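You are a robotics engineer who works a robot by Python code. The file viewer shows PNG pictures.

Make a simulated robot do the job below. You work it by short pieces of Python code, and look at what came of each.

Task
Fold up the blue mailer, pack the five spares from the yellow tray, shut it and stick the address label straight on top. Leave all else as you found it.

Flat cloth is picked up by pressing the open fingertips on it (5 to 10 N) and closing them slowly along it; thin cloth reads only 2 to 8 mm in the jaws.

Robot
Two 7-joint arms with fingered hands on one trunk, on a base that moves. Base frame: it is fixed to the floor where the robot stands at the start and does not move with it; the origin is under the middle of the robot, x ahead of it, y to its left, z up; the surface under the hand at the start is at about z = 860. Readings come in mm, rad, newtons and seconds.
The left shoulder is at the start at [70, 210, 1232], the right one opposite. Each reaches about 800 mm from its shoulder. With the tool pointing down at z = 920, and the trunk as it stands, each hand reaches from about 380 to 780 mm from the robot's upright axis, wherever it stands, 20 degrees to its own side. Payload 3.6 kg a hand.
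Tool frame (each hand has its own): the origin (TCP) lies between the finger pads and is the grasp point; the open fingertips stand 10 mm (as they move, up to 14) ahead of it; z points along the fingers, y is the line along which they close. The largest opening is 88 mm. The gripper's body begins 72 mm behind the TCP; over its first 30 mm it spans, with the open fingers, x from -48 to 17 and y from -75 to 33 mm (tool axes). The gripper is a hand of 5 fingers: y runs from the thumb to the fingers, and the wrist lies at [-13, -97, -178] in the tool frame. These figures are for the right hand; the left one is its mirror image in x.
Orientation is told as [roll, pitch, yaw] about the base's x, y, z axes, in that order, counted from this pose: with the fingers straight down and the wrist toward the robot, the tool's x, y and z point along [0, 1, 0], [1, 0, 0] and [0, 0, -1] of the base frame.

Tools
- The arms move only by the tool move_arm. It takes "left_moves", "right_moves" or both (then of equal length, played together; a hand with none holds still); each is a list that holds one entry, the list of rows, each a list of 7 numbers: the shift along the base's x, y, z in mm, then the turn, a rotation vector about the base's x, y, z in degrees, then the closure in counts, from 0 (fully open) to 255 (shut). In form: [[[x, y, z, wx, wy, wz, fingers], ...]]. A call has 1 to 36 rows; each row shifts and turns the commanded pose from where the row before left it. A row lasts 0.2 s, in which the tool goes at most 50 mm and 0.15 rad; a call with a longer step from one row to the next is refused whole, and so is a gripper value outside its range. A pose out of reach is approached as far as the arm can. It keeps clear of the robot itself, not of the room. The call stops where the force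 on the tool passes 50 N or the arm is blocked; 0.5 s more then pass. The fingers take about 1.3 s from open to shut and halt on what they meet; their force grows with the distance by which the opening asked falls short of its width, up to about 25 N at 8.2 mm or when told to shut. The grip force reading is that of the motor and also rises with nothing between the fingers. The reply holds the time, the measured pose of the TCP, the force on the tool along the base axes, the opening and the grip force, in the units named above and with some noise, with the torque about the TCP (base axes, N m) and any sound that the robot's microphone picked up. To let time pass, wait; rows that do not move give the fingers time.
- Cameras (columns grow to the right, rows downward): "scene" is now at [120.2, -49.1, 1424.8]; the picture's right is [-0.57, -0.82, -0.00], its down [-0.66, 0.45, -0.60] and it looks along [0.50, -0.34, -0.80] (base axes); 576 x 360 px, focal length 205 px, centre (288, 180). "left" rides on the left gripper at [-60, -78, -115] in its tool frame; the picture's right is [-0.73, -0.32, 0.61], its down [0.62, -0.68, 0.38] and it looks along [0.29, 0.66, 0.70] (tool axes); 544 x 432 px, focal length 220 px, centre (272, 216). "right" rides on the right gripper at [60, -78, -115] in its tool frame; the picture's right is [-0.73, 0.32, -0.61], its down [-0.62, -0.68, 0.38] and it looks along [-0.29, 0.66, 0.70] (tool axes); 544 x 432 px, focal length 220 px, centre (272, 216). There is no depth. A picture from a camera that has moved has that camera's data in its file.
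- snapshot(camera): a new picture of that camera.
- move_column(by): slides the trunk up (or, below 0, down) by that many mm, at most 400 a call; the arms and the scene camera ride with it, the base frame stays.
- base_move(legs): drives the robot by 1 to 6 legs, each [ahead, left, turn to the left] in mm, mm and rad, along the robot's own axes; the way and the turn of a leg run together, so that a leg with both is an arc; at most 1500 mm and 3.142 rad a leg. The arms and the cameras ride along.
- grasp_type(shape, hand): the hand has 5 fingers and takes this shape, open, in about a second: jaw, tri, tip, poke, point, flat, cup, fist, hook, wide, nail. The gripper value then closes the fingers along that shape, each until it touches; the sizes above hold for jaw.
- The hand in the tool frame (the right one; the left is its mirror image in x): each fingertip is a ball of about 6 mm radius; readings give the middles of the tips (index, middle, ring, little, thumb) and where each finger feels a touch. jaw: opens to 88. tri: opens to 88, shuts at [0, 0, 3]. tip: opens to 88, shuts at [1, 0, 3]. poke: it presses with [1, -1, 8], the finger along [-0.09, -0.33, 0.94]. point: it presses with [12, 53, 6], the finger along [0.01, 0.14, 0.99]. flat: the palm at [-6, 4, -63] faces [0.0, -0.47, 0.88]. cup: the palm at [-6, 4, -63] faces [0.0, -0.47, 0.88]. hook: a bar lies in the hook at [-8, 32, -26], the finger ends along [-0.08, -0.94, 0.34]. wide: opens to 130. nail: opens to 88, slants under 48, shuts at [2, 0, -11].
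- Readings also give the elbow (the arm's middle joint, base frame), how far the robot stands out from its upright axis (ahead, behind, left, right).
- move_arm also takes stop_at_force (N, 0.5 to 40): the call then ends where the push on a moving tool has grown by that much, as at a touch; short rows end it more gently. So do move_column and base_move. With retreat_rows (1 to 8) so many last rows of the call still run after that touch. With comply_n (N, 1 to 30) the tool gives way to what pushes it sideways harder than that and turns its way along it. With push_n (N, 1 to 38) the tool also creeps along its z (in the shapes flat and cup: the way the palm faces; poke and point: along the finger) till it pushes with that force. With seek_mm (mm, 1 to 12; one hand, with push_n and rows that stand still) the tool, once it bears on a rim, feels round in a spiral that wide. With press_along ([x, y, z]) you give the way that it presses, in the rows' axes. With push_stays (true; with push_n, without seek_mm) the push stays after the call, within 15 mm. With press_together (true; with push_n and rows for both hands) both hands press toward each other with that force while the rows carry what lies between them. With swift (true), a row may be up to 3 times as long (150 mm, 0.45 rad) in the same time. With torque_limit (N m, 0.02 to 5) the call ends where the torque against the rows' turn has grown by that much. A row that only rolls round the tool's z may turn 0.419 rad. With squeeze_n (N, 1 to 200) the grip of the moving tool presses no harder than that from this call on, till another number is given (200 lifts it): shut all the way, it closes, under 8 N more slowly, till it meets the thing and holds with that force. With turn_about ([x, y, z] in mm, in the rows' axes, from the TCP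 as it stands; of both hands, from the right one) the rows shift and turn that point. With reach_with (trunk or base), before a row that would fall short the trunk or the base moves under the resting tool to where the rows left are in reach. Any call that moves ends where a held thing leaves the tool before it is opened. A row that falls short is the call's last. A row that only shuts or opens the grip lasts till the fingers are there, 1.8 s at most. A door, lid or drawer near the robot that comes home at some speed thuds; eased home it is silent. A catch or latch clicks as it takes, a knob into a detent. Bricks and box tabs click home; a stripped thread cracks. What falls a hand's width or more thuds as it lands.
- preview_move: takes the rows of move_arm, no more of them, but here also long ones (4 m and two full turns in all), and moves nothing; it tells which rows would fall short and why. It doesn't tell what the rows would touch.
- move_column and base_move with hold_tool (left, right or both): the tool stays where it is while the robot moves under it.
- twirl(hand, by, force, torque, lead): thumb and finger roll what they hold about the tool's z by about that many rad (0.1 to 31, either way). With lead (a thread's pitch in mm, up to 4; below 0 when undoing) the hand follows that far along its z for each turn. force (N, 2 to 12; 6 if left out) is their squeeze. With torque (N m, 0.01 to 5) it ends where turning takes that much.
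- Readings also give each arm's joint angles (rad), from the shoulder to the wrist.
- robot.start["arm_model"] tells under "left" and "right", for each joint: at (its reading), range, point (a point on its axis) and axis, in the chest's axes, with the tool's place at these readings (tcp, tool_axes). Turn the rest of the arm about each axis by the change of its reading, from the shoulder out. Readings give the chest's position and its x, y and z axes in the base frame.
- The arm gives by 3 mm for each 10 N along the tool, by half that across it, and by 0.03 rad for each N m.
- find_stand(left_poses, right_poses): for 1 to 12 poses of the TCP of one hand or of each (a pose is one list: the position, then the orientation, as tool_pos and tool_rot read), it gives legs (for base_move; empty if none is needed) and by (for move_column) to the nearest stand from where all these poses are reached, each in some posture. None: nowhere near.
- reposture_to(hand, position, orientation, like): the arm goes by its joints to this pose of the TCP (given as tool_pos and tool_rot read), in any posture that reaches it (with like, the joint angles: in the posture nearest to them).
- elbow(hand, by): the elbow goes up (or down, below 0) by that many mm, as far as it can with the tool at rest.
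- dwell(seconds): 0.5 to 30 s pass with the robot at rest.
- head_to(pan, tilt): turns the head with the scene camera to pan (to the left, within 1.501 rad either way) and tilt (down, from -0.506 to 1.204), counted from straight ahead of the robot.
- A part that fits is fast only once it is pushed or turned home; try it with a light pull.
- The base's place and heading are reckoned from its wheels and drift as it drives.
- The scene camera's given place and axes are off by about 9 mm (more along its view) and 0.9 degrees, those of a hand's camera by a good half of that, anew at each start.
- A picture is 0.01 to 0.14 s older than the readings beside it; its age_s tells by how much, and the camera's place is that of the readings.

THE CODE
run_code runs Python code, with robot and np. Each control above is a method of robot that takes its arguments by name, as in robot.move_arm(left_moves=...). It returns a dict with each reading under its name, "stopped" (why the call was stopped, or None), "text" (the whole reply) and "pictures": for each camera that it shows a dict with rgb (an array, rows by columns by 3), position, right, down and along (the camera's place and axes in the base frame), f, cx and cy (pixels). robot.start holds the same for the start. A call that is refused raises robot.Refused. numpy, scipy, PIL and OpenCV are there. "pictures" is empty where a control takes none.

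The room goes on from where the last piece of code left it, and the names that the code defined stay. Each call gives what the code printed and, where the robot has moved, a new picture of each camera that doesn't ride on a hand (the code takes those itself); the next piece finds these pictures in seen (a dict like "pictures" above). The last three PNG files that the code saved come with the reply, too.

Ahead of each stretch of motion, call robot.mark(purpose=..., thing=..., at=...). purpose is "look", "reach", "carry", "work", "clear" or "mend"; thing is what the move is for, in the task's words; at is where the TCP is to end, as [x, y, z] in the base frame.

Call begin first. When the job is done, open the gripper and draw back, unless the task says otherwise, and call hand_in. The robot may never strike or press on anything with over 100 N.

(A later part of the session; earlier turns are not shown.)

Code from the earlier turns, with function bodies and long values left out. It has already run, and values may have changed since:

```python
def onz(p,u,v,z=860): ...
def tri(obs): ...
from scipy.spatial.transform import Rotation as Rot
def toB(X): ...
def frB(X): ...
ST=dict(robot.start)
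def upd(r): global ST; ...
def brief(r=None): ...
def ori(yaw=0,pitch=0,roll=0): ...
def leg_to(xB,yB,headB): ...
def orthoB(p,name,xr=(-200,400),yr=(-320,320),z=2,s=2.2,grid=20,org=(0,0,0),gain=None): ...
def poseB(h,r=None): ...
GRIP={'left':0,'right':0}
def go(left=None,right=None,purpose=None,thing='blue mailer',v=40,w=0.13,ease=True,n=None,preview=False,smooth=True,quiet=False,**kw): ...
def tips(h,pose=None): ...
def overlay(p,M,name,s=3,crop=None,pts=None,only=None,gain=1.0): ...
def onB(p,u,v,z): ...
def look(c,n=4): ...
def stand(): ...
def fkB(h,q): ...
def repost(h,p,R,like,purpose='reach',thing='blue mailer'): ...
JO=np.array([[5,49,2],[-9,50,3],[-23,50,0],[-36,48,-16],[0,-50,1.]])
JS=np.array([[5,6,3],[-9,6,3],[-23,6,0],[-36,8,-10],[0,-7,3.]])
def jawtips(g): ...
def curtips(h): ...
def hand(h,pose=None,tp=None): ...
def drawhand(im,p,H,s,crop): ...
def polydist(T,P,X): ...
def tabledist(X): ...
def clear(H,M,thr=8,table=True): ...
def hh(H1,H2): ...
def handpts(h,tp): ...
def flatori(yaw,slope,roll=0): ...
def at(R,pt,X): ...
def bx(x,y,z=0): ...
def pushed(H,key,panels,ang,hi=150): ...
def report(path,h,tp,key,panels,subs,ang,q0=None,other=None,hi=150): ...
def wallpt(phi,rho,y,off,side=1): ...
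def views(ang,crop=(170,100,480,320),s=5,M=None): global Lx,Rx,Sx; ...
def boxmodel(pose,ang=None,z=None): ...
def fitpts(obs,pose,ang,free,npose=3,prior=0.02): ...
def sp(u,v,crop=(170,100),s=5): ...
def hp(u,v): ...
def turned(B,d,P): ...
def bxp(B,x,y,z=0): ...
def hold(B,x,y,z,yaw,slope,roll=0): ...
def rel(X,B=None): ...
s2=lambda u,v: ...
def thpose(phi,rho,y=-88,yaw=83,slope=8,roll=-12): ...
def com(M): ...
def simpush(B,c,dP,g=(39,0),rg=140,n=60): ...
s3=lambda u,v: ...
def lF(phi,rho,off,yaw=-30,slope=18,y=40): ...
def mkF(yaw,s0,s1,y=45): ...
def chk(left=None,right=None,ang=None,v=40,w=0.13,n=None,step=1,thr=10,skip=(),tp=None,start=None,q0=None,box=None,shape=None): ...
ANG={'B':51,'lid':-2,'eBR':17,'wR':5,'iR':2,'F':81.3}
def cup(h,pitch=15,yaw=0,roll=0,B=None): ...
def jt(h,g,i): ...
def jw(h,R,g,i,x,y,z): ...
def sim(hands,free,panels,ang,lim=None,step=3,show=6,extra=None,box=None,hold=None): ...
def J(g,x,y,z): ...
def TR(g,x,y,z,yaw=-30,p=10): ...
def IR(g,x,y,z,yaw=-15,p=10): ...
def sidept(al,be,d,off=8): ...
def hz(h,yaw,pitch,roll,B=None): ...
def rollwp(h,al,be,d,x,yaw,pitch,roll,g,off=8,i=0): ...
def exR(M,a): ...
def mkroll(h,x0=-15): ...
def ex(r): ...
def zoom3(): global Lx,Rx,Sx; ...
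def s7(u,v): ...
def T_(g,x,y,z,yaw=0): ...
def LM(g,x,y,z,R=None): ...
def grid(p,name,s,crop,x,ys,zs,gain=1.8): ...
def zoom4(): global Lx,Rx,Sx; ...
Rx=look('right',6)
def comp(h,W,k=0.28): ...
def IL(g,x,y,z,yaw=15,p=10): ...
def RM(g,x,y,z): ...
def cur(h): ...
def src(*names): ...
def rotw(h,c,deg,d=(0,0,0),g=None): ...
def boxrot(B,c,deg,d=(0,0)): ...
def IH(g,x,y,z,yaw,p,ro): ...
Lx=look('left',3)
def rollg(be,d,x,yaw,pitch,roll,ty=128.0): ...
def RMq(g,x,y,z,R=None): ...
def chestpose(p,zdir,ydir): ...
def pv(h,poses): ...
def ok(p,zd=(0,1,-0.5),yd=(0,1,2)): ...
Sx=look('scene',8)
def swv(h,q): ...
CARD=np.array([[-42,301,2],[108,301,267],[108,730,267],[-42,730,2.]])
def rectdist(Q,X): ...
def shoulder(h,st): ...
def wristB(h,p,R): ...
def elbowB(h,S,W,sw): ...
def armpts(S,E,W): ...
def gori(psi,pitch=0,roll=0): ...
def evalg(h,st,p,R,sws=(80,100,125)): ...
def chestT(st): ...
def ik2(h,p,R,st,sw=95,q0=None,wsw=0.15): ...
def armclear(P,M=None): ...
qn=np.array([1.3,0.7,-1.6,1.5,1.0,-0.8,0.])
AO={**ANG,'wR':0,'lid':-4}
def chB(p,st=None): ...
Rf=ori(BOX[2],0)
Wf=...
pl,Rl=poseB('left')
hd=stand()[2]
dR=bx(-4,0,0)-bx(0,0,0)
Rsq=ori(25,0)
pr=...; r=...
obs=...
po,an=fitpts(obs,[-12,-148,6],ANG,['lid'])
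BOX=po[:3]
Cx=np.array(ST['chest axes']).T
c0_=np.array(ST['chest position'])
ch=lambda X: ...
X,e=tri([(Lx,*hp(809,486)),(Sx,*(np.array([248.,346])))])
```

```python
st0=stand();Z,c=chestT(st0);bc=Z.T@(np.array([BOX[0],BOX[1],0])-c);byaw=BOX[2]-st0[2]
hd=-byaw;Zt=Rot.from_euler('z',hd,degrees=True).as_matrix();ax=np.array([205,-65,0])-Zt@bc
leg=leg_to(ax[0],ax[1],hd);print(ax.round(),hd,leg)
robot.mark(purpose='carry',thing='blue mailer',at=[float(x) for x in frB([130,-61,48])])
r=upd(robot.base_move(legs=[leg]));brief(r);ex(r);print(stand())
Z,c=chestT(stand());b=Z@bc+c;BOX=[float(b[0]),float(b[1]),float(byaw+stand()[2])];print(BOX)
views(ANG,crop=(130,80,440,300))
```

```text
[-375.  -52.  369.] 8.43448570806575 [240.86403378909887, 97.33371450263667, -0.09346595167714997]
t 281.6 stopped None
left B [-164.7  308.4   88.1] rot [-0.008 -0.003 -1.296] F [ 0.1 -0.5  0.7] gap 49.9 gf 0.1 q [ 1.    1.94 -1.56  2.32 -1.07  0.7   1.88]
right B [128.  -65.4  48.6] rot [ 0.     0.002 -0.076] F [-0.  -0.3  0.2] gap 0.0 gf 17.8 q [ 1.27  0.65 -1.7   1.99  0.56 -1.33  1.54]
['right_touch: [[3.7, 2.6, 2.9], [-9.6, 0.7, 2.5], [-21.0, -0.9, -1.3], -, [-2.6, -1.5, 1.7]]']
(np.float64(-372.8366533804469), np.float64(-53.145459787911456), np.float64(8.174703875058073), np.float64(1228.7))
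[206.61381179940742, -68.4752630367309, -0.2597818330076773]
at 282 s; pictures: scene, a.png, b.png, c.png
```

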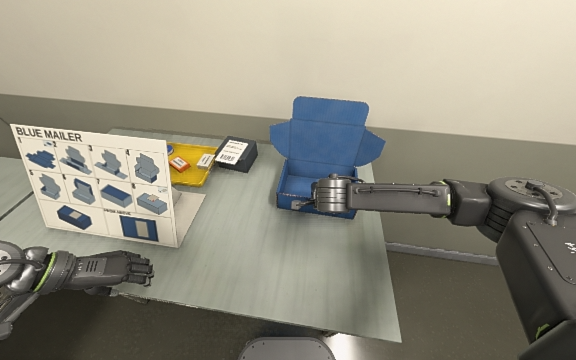

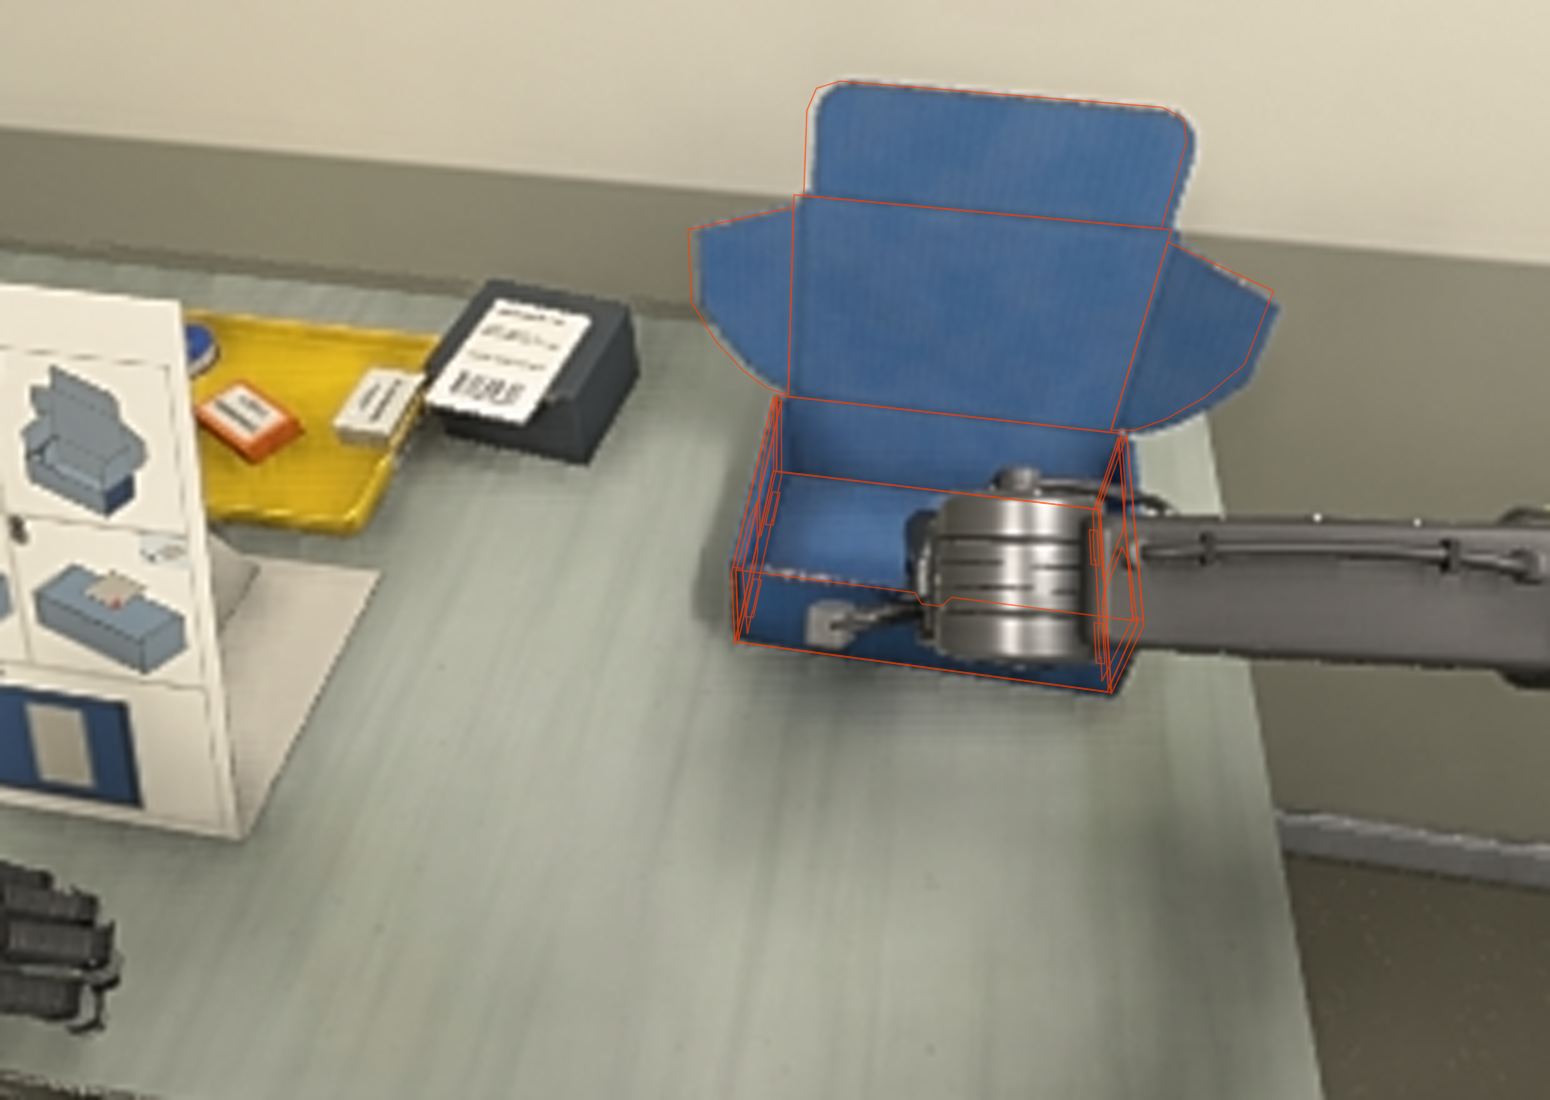

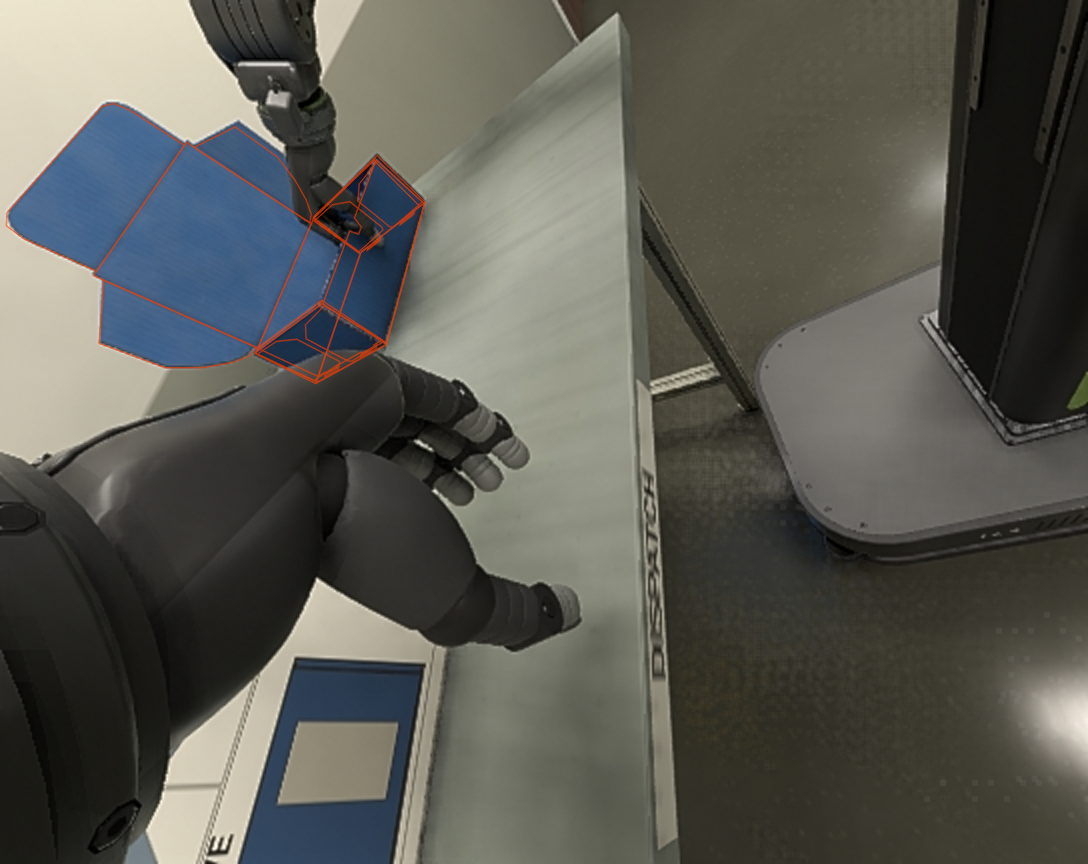

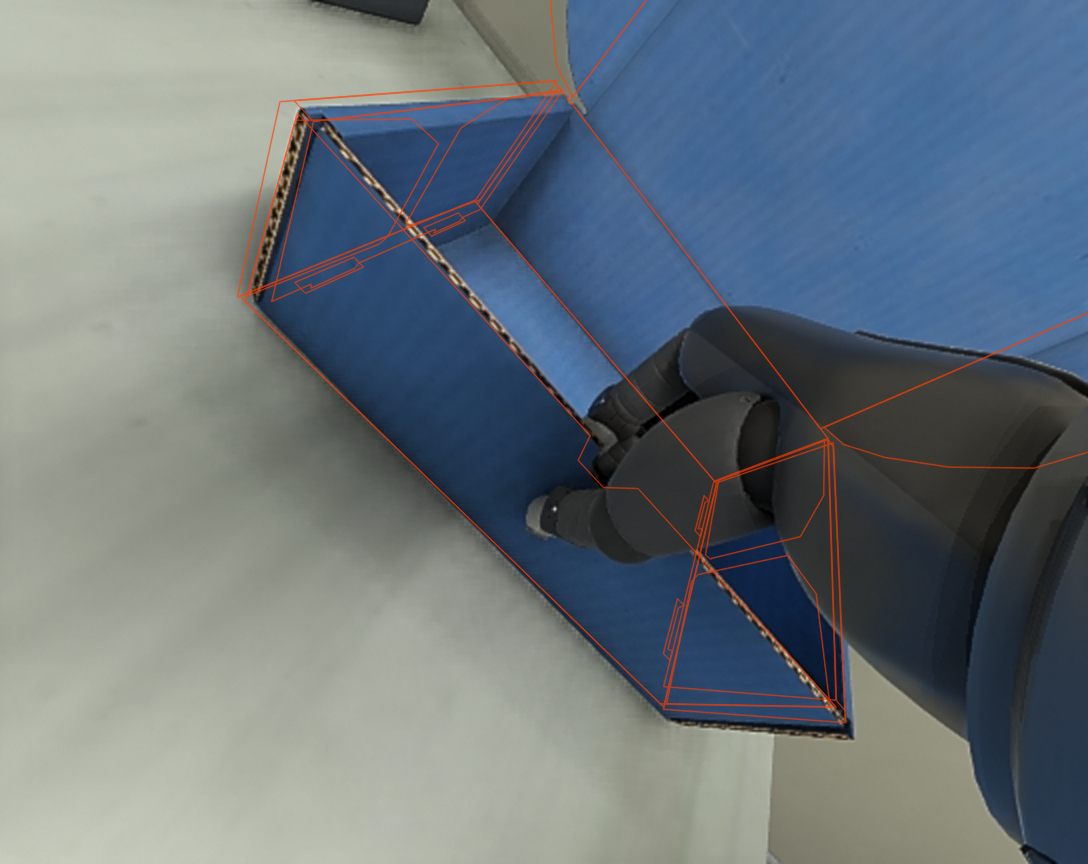

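```python
Lcard=Lx;S_lab=Sx
BOX=[207,-72.5,-1.3]
import time
M=boxmodel(BOX,AO);t0=time.time();res=[]
picks=[('green',(228,560,16),45,25),('tape',(326,545,14),60,0),('tin',(308,622,16),40,25),('white',(291,357,16),0,12)]
places=[((-25,-62),-20,-10),((-25,62),0,0),((35,-62),-20,-10)]
for st in [(x,y,hd,zc) for x,hd in((-290,30),(-250,20),(-250,30),(-225,15),(-225,25),(-290,40)) for y in(270,310,350) for zc in(1230,)]:
    o=[];cl=[]
    for k,p,psi,ro in picks:
        q,e,mg,P=ik2('right',p,ori(psi,0,ro),st,q0=qn);a=armclear(P,M);cl.append(min(a.values())-round(e)*5)
    for (dx,dy),psi,ro in places:
        q,e,mg,P=ik2('right',bx(dx,dy,18),ori(psi,0,ro),st,q0=qn);o.append((round(float(mg[0]),2),mg[1],int(swv('right',q)[0])))
    print(st,cl,o)
print(time.time()-t0)
```

```text
(-290, 270, 30, 1230) [44, 39, -32, 58] [(0.38, 3, 111), (0.26, 4, 106), (0.34, 3, 106)]
(-290, 310, 30, 1230) [45, 48, -1, 58] [(0.31, 2, 107), (0.33, 3, 107), (0.31, 3, 96)]
(-290, 350, 30, 1230) [44, 48, 8, 57] [(0.3, 2, 110), (0.32, 2, 110), (0.35, 3, 99)]
(-250, 270, 20, 1230) [48, 42, -49, 59] [(0.27, 3, 106), (0.19, 4, 110), (0.28, 3, 107)]
(-250, 310, 20, 1230) [52, 55, 2, 58] [(0.27, 3, 100), (0.26, 4, 108), (0.28, 3, 105)]
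(-250, 350, 20, 1230) [52, 58, 16, 58] [(0.32, 3, 99), (0.27, 3, 103), (0.28, 3, 102)]
(-250, 270, 30, 1230) [66, 77, 31, 52] [(0.27, 2, 112), (0.16, 4, 115), (0.31, 3, 99)]
(-250, 310, 30, 1230) [67, 73, 35, 59] [(0.27, 2, 118), (0.25, 4, 118), (0.34, 2, 103)]
(-250, 350, 30, 1230) [65, 62, 31, 58] [(0.26, 2, 120), (0.26, 2, 119), (0.35, 2, 107)]
(-225, 270, 15, 1230) [52, 47, -47, 59] [(0.28, 3, 108), (0.14, 4, 111), (0.28, 3, 108)]
(-225, 310, 15, 1230) [56, 61, 8, 59] [(0.27, 3, 105), (0.21, 4, 110), (0.28, 3, 107)]
(-225, 350, 15, 1230) [57, 64, 22, 58] [(0.33, 3, 106), (0.27, 3, 106), (0.28, 3, 106)]
(-225, 270, 25, 1230) [71, 84, 38, 46] [(0.26, 4, 106), (0.11, 4, 115), (0.27, 3, 101)]
(-225, 310, 25, 1230) [71, 80, 43, 50] [(0.29, 2, 113), (0.19, 4, 117), (0.35, 3, 106)]
(-225, 350, 25, 1230) [72, 69, 39, 59] [(0.31, 2, 120), (0.29, 4, 115), (0.36, 3, 103)]
(-290, 270, 40, 1230) [58, 66, 22, 59] [(0.25, 2, 129), (0.26, 2, 122), (0.27, 2, 108)]
(-290, 310, 40, 1230) [57, 60, 23, 58] [(0.25, 2, 133), (0.25, 2, 129), (0.26, 2, 112)]
(-290, 350, 40, 1230) [53, 50, 17, 57] [(0.24, 2, 136), (0.25, 2, 135), (0.27, 2, 114)]
13.462245464324951
at 282 s; pictures: none, as the robot has not moved
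```

```python
pr,Rr=poseB('right');hd=stand()[2]
Wt=[(pr+[0,0,-1],Rr,175),(pr+[-2,0,35],Rr,150),(pr+[-6,-25,90],ori(hd+4,0),120),(chB((445,-250,225)),ori(hd+14,0),100)]
ST2=(-235,335,27)
# sweep check of the ride
st0=stand();Z0,c0s=chestT(st0);Hh=hand('right',Wt[-1],jawtips(100));q,e,mg,P=ik2('right',Wt[-1][0],Wt[-1][1],st0);Xa,ra=armpts(P[1],P[3],P[5]);print(q.round(2),mg)
leg=leg_to(*ST2);print(leg)
def ride(st0,leg,t):
    th=leg[2]*t;a=np.radians(st0[2]);v=np.array(leg[:2])*t*np.sinc(th/2/np.pi);b=a+th/2
    return (st0[0]+v[0]*np.cos(b)-v[1]*np.sin(b),st0[1]+v[0]*np.sin(b)+v[1]*np.cos(b),st0[2]+np.degrees(th),st0[3])
HL=hand('left');PL=fkB('left',ST['left_joint angles'])[2];Xl,rl=armpts(PL[1],PL[3],PL[5])
X=np.r_[Hh[0],Xa,HL[0],Xl];rr=np.r_[Hh[1],ra,HL[1],rl];M=boxmodel(BOX,ANG)
for t in np.linspace(0,1,9):
    Z,c=chestT(ride(st0,leg,t));Y=(X-c0s)@Z0@Z.T+c
    print(round(t,2),np.round(ride(st0,leg,t)[:3]),'card',round((rectdist(CARD,Y)-rr).min()),'box',round(min((polydist(*M[k],Y)[0]-rr).min() for k in('lid','flap','wL','wR','F','L'))))
_=go(right=Wt,preview=True)
```

```text
[ 2.14  1.34 -2.07  2.3   1.26 -1.05  0.81] (np.float64(0.21692910613082161), 4)
[252.15947405941859, 328.1037312930823, 0.3285634000431664]
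0.0 [-373.  -53.    8.] card 108 box 141
0.12 [-348.   -8.   11.] card 99 box 116
0.25 [-326.   39.   13.] card 93 box 88
0.38 [-305.   86.   15.] card 88 box 63
0.5 [-287.  135.   18.] card 86 box 41
0.62 [-270.  184.   20.] card 85 box 35
0.75 [-255.  233.   22.] card 86 box 66
0.88 [-243.  283.   25.] card 90 box 131
1.0 [-232.  334.   27.] card 89 box 148
11 rows; every row is in reach
right fingertips at the last pose, as now bent (base frame): [[414.0, -626.0, 1082.0], [415.0, -638.0, 1082.0], [415.0, -651.0, 1086.0], [417.0, -663.0, 1095.0], [404.0, -631.0, 1083.0]]
at 282 s; pictures: scene
```

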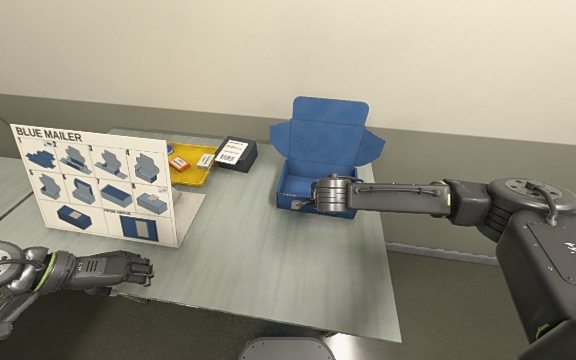

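```python
r=go(right=Wt,purpose='clear',thing='blue mailer',v=40)
def ridechk(st1,boxk=('lid','flap','wL','wR','F','L','R')):
    st0=stand();Z0,c0s=chestT(st0);leg=leg_to(*st1);X=[];rr=[]
    for h in('left','right'):
        Hh=hand(h);P=fkB(h,ST[h+'_joint angles'])[2];Xa,ra=armpts(P[1],P[3],P[5]);X+=[Hh[0],Xa];rr+=[Hh[1],ra]
    X=np.concatenate(X);rr=np.concatenate(rr);M=boxmodel(BOX,ANG);o=[]
    for t in np.linspace(0,1,17):
        Z,c=chestT(ride(st0,leg,t));Y=(X-c0s)@Z0@Z.T+c
        o.append(((rectdist(CARD,Y)-rr).min(),min((polydist(*M[k],Y)[0]-rr).min() for k in boxk)))
    return leg,np.array(o).min(0).round()
leg,cl_=ridechk(ST2);print(cl_)
if cl_.min()>22 and not r['stopped']:
    robot.mark(purpose='reach',thing='spares in the yellow tray',at=[float(x) for x in frB([275,314,225])])
    r=upd(robot.base_move(legs=[leg]));brief(r);ex(r);print(stand())
Sx=look('scene');Rx=look('right',6);overlay(Sx,boxmodel(BOX,ANG),'a.png',3);overlay(Rx,None,'c.png',3)
```

```text
t 285.4 stopped None
left B [-165.   307.9   89. ] rot [-0.008 -0.003 -1.296] F [-0.9 -0.2 -0.3] gap 49.9 gf 0.0 q [ 1.    1.94 -1.56  2.32 -1.07  0.71  1.88]
right B [ 105.9 -237.1  225.6] rot [0.002 0.    0.169] F [0.2 0.1 0.9] gap 53.9 gf 0.1 q [ 1.93  1.35 -1.83  2.3   1.24 -1.1   0.8 ]
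 err right [2.7 0.3 0.6] [ 0.1  0.  -0.2]
["right joints allow a turn about the tool's z of: [1.571, -1.92]"]
[86. 31.]
t 288.1 stopped None
left B [-154.   739.9   88.3] rot [-0.004 -0.001 -0.964] F [0.  0.9 0. ] gap 49.9 gf 0.1 q [ 1.    1.94 -1.56  2.33 -1.07  0.71  1.88]
right B [278.9 311.6 225.7] rot [0.    0.    0.501] F [ 0.2 -0.4 -0.1] gap 53.9 gf 0.1 q [ 1.93  1.35 -1.83  2.3   1.24 -1.11  0.8 ]
[]
(np.float64(-232.0557844347517), np.float64(327.78928126217306), np.float64(27.483381570966817), np.float64(1228.5))
at 288 s; pictures: scene, a.png, c.png
```

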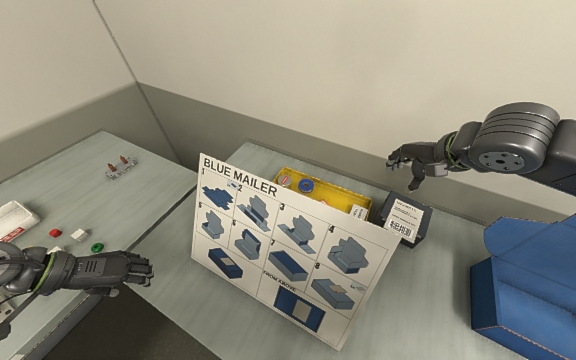

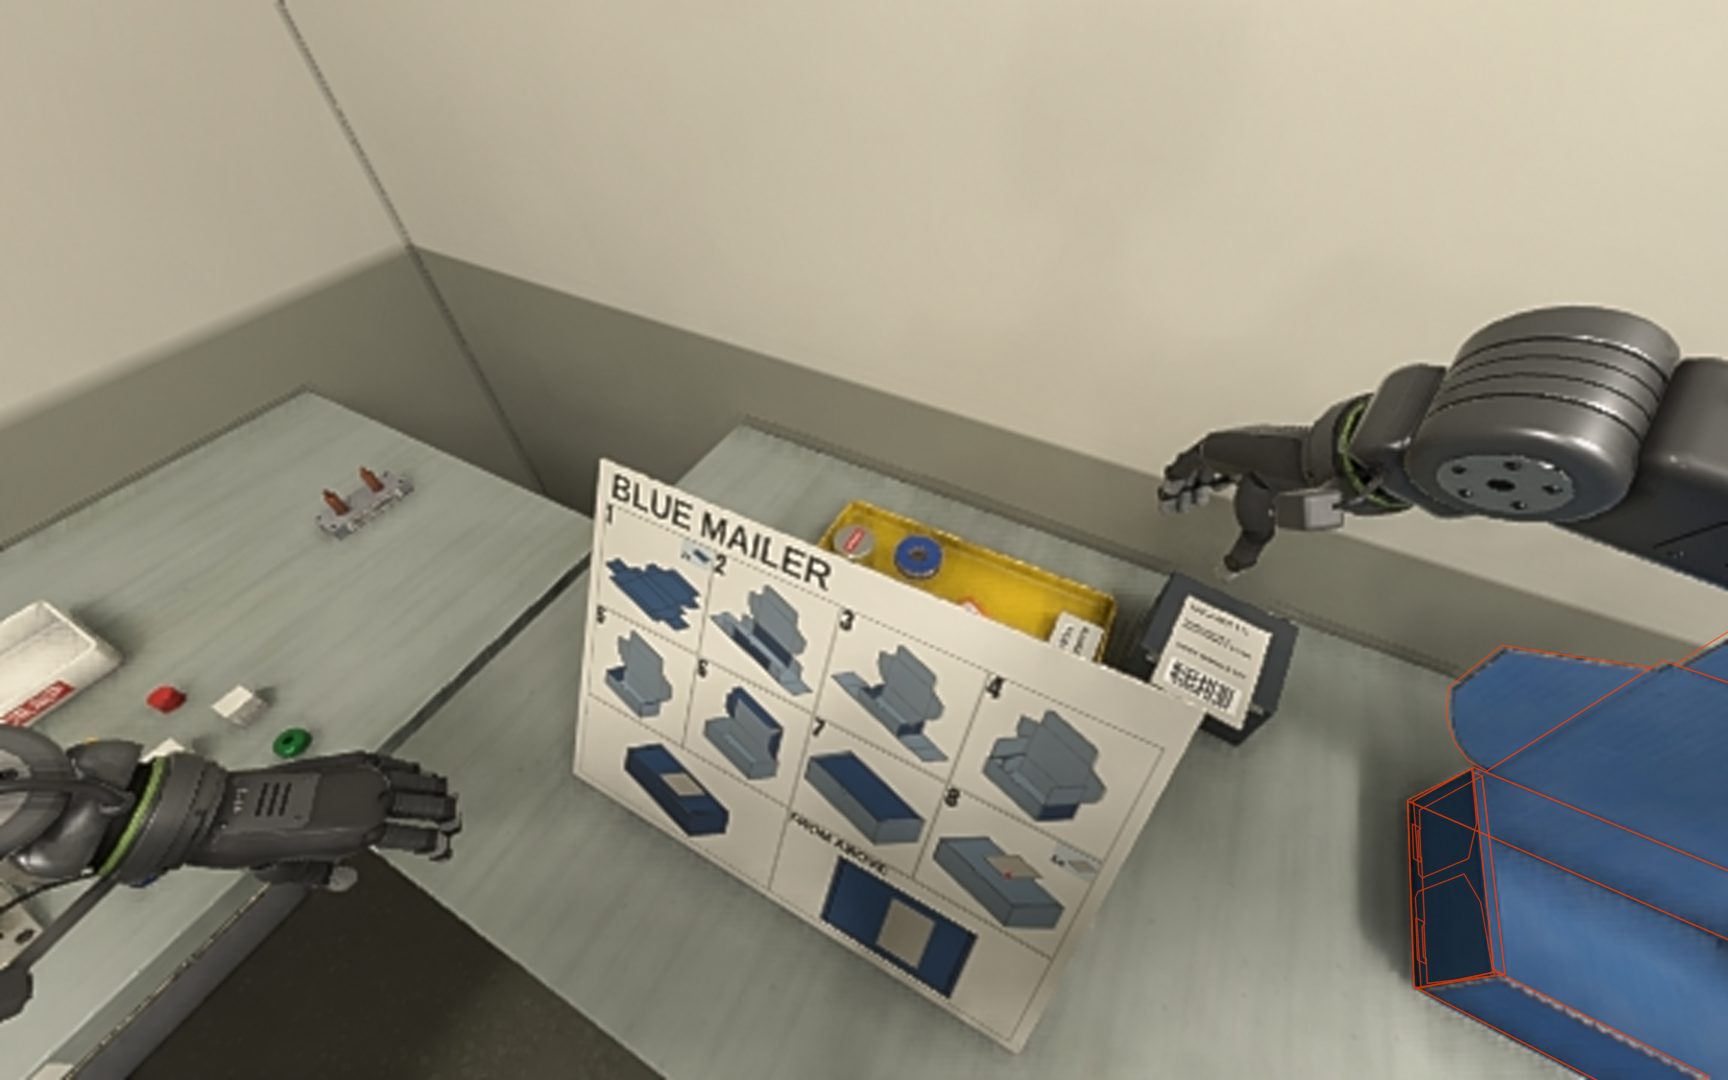

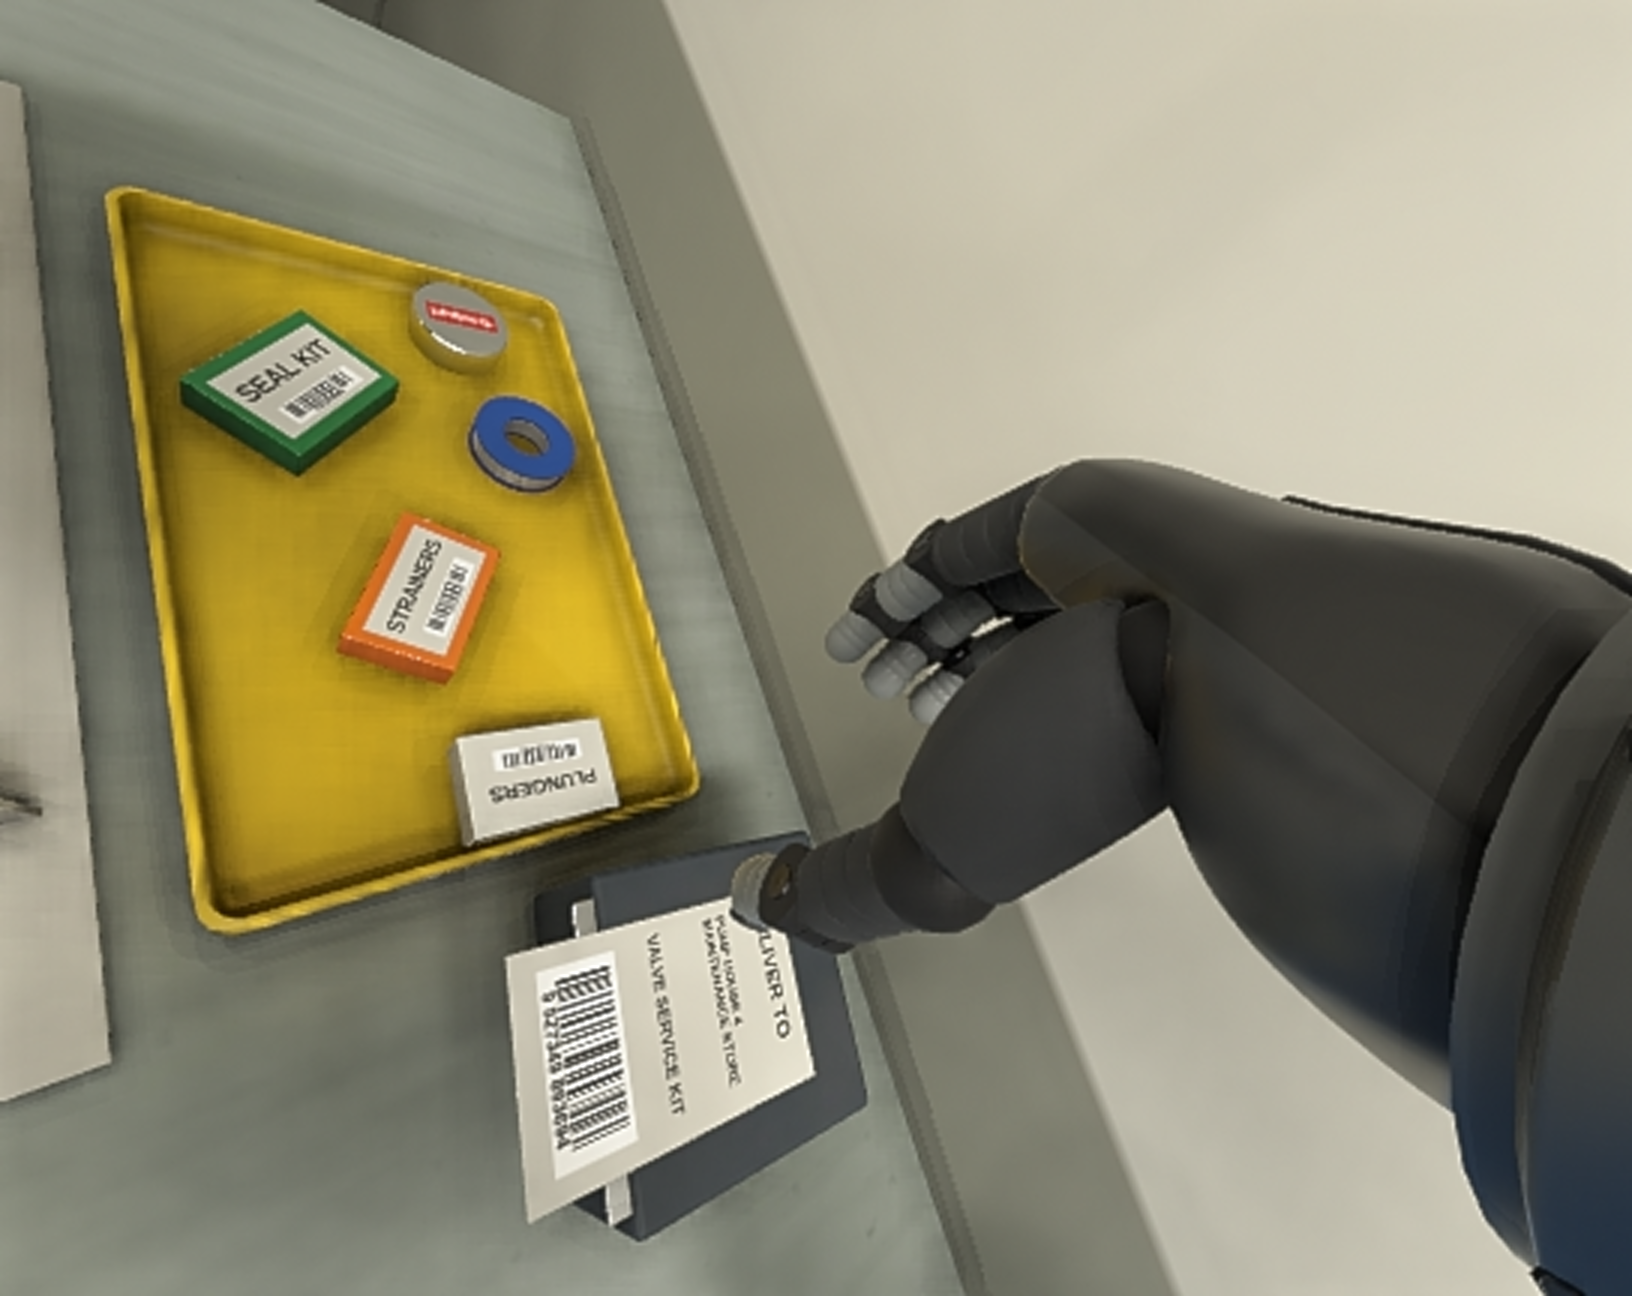

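```python
Rt=Rx;St=Sx
overlay(Rt,None,'a.png',8,(45,80,215,240))
overlay(Rt,None,'b.png',8,(95,160,250,300))
orthoB(Rt,'c.png',xr=(150,410),yr=(180,690),z=22,s=3,grid=20)
```

```text
at 288 s; pictures: a.png, b.png, c.png
```

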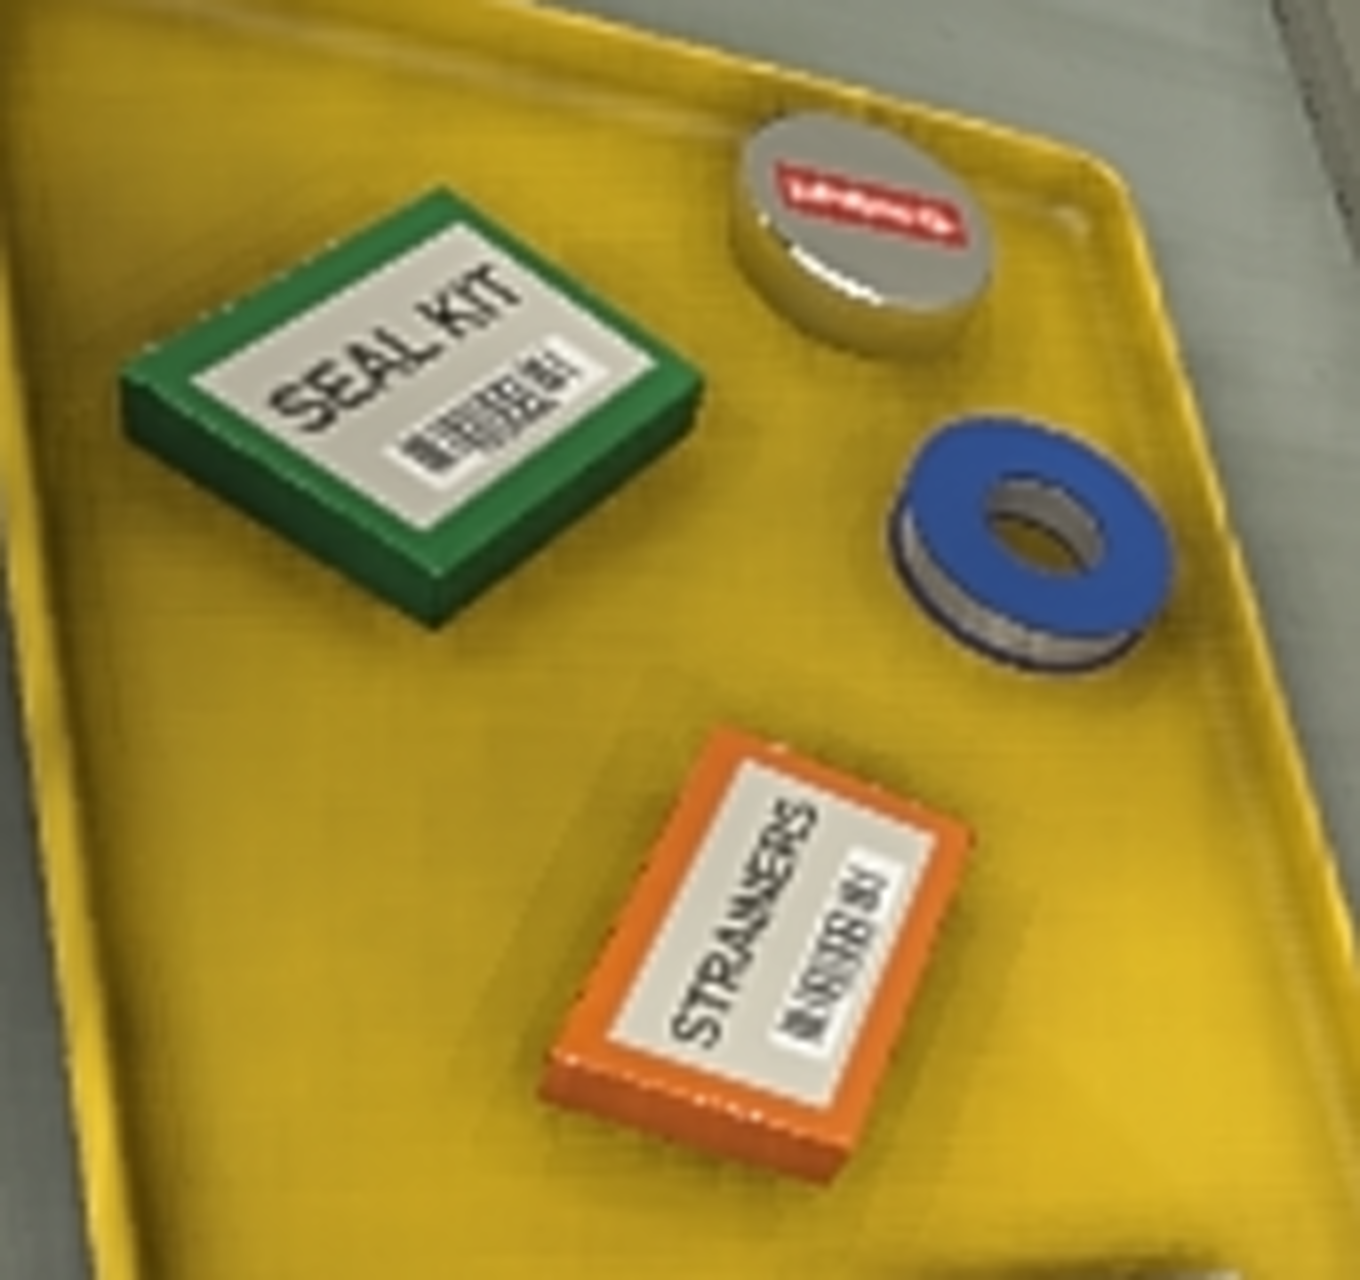

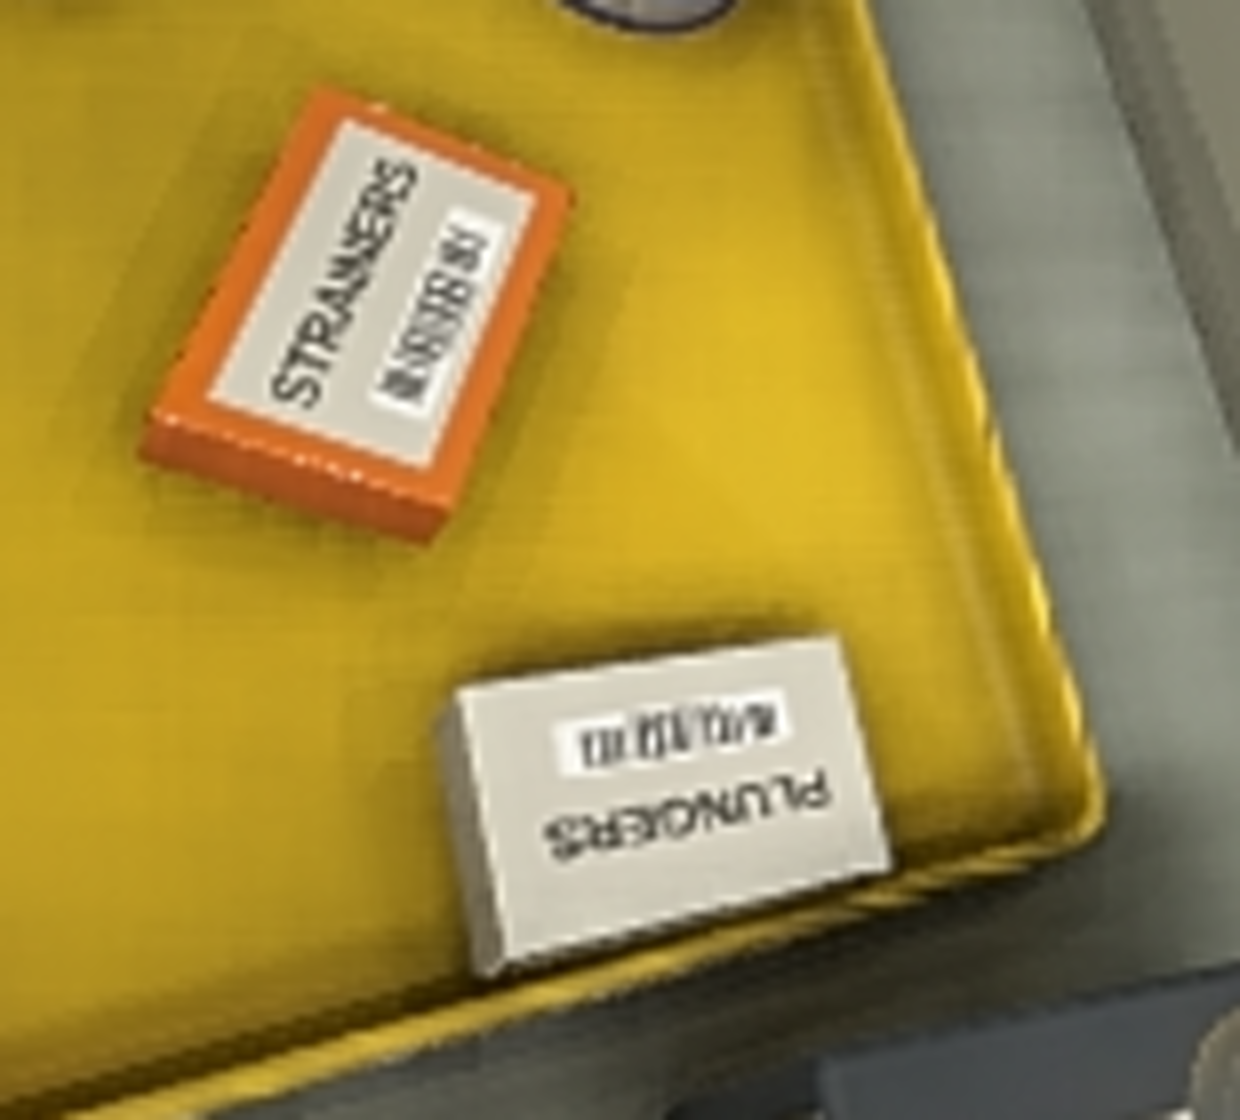

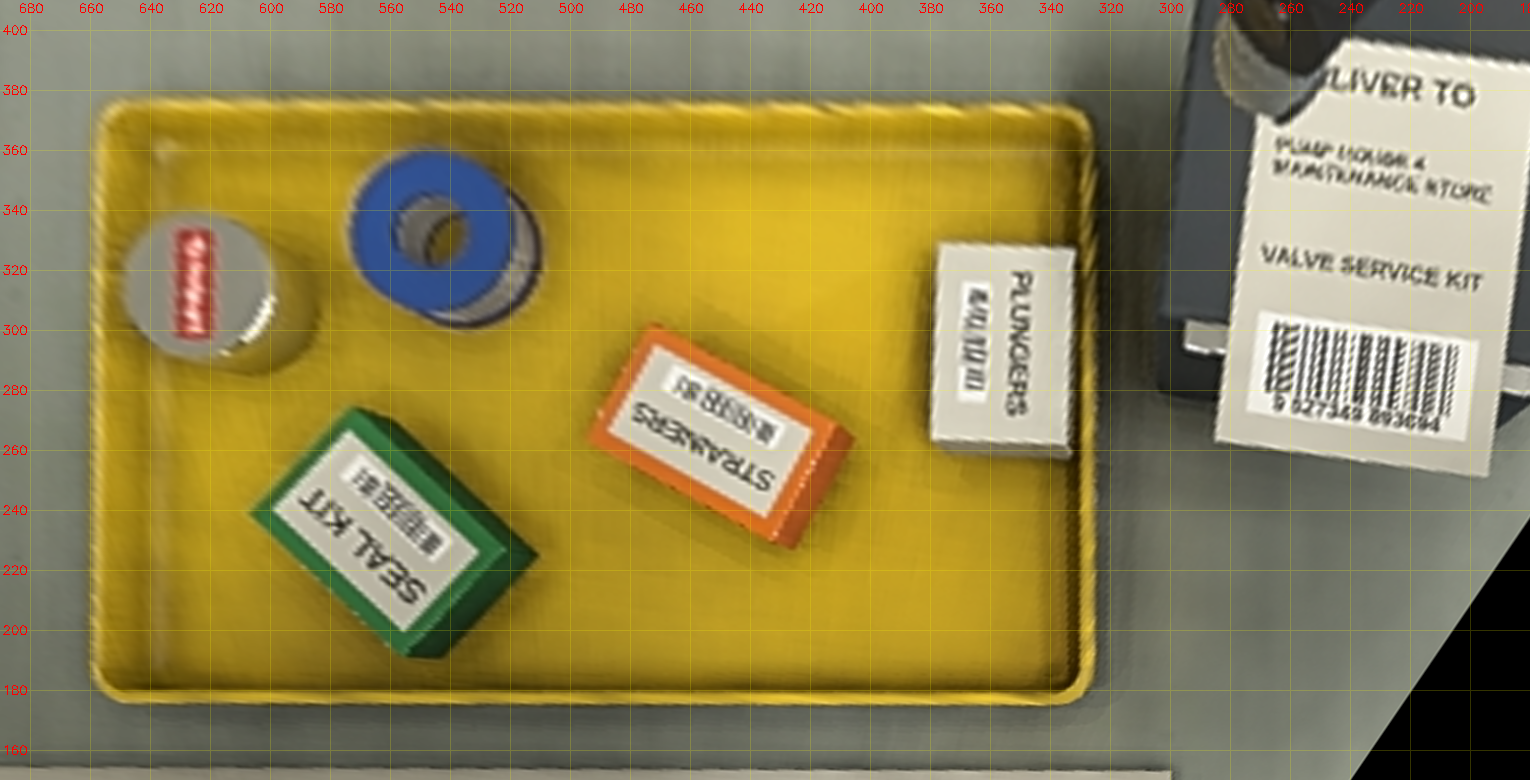

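```python
for nm,ob in dict(TR=[(St,1205/3,712/3),(S_lab,*sp(181,303,(130,80)))],TL=[(St,601/3,458/3)],BR=[(St,1018/3,1053/3)],BL=[(St,573/3,774/3)]).items():
    print(nm,toB(tri(ob)[0]).round(0) if len(ob)>1 else onB(*ob[0],267 if nm[0]=='T' else 3).round(0))
print('TR',onB(St,1205/3,712/3,267).round(),'gusset',onB(Rt,42/3,808/3,4).round(),'swv now',swv('right',ST['right_joint angles'])[0])
st=stand();M=boxmodel(BOX,ANG)
def tryg(nm,p,psi,pi,ro,sws=(80,100,120)):
    o=[]
    for sw in sws:
        q,e,mg,P=ik2('right',p,ori(psi,pi,ro),st,sw=sw,q0=qn,wsw=0.5);a=armclear(P,M);o.append((int(swv('right',q)[0]),a['card'],a['box'],round(float(mg[0]),2),round(e)))
    print(nm,psi,pi,ro,o)
for psi,pi,ro in((15,0,0),(15,0,12),(15,0,25),(0,0,25),(15,8,20),(25,0,25)):tryg('tin',(315,626,16),psi,pi,ro)
for psi,pi,ro in((90,0,0),(70,0,0),(70,0,10),(60,0,10)):tryg('tape',(335,549,16),psi,pi,ro)
for psi,pi,ro in((47,0,0),(47,0,10),(137,0,0)):tryg('green',(232,564,16),psi,pi,ro)
for psi,pi,ro in((61,0,0),):tryg('orange',(267,453,16),psi,pi,ro)
for psi,pi,ro in((-1,0,0),):tryg('white',(295,358,16),psi,pi,ro)
```

```text
TR [106. 301. 268.]
TL [111. 721. 267.]
BR [-41. 300.   3.]
BL [-40. 723.   3.]
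TR [107. 300. 267.] gusset [142. 386.   4.] swv now 91.57308814581535
tin 15 0 0 [(84, -19, 188, 0.22, 0), (99, 0, 205, 0.31, 0), (119, 26, 240, 0.39, 0)]
tin 15 0 12 [(80, 3, 148, 0.35, 0), (99, 16, 170, 0.48, 0), (120, 36, 212, 0.38, 0)]
tin 15 0 25 [(79, 28, 116, 0.55, 0), (99, 32, 139, 0.67, 0), (119, 44, 184, 0.36, 0)]
tin 0 0 25 [(79, 13, 134, 0.34, 0), (99, 19, 157, 0.44, 0), (119, 35, 203, 0.36, 0)]
tin 15 8 20 [(79, 13, 136, 0.47, 0), (100, 25, 158, 0.62, 0), (119, 41, 199, 0.38, 0)]
tin 25 0 25 [(79, 33, 110, 0.68, 0), (99, 38, 131, 0.7, 0), (120, 47, 176, 0.36, 0)]
tape 90 0 0 [(79, 56, 88, 0.6, 0), (99, 63, 109, 0.77, 0), (119, 68, 148, 0.4, 0)]
tape 70 0 0 [(80, 66, 77, 0.66, 0), (99, 72, 102, 0.75, 0), (119, 77, 149, 0.37, 0)]
tape 70 0 10 [(80, 63, 80, 0.66, 0), (99, 69, 101, 0.77, 0), (120, 73, 142, 0.39, 0)]
tape 60 0 10 [(80, 69, 74, 0.69, 0), (99, 74, 97, 0.75, 0), (119, 78, 142, 0.38, 0)]
green 47 0 0 [(79, 42, 84, 0.32, 0), (99, 42, 120, 0.47, 0), (119, 37, 185, 0.32, 0)]
green 47 0 10 [(79, 59, 70, 0.49, 0), (100, 59, 104, 0.65, 0), (119, 55, 168, 0.32, 0)]
green 137 0 0 [(80, 27, 122, 0.27, 0), (99, 36, 142, 0.43, 0), (118, 46, 175, 0.27, 0)]
orange 61 0 0 [(80, 81, 61, 0.53, 0), (99, 80, 59, 0.64, 0), (118, 78, 97, 0.28, 0)]
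white -1 0 0 [(102, 59, 57, 0.07, 0), (113, 57, 77, 0.16, 0), (118, 56, 91, 0.21, 0)]
at 288 s; pictures: none, as the robot has not moved
```

```python
CARD=np.array([[-41,300,2],[108,300,268],[108,724,268],[-41,724,2.]])
robot.mark(purpose='reach',thing='spares in the yellow tray',at=[float(x) for x in frB([295,358,16])])
r=upd(robot.grasp_type(shape='tri',hand='right'));GRIP['right']=0;print(r['right_fingertips'],r['right_finger_gap']);print(JO,JS);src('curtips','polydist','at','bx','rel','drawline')
```

```text
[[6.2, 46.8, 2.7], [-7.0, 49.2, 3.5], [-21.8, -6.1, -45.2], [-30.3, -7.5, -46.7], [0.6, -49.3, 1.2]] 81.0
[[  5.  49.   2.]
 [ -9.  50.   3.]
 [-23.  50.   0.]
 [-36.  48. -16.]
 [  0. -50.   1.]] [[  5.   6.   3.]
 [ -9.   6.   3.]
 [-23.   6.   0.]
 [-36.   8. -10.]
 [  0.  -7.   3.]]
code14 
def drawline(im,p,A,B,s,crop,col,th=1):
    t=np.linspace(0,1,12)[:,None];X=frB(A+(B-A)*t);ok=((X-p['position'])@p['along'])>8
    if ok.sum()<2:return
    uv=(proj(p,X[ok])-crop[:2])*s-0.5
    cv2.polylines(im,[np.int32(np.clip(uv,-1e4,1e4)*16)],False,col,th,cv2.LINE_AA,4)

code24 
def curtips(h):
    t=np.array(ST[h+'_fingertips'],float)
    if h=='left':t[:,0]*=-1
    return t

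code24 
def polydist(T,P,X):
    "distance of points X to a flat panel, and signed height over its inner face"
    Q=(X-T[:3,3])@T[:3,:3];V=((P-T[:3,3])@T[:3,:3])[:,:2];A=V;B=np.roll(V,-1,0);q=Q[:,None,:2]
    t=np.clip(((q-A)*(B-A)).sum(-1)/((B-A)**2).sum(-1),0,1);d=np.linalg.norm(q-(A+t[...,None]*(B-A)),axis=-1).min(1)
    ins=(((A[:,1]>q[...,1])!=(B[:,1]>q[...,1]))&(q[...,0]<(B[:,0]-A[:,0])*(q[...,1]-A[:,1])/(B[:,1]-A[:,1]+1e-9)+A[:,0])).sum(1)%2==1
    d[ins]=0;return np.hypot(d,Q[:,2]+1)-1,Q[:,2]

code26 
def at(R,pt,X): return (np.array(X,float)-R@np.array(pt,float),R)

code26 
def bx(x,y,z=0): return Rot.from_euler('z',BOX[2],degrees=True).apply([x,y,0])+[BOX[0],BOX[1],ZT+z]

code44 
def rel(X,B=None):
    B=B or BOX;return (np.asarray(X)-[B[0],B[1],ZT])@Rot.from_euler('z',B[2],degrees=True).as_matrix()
at 289 s; pictures: scene
```

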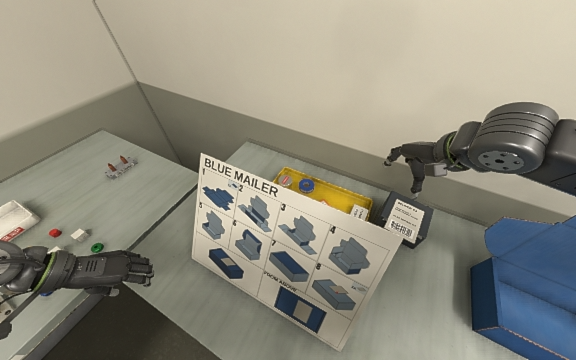

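```python
for nm,ob in dict(labFL=[(Rt,505/3,956/3),(S_lab,*sp(427,404,(130,80)))],labFR=[(Rt,529/3,1221/3),(S_lab,*sp(522,424,(130,80))),(St,1240/3,730/3)],labBR=[(Rt,815/3,1074/3),(S_lab,*sp(591,317,(130,80))),(St,1271/3,632/3)],labBL=[(S_lab,*sp(497,299,(130,80))),(St,1188/3,596/3)],
   dBR=[(Rt,867/3,1103/3),(S_lab,*sp(631,304,(130,80))),(St,1297/3,625/3)],dBL=[(Rt,806/3,831/3),(S_lab,*sp(487,281,(130,80))),(St,1176/3,573/3)],dFR=[(Rt,640/3,1241/3),(St,1275/3,712/3)],dFRlow=[(S_lab,*sp(588,464,(130,80))),(St,1238/3,744/3)]).items():
    X,e=tri(ob);print(nm,toB(X).round(1),np.round(e,1))
orthoB(Rt,'c.png',xr=(210,400),yr=(165,345),z=76,s=6,grid=10)
```

```text
labFL [249.2 289.3  71.8] [1.8 1.8]
labFR [236.9 214.5  77.2] [2.6 3.2 1.3]
labBR [349.2 199.3  80.9] [0.3 1.4 1.1]
labBL [355.6 274.5  82.6] [0.5 0.5]
dBR [373.2 175.6  76.7] [0.5 0.8 1.1]
dBL [381.4 290.3  81.4] [3.  3.4 1.1]
dFR [270.  187.5  74.6] [0.3 0.3]
dFRlow [267.2 188.8   8.6] [1.5 1.5]
at 289 s; pictures: c.png
```

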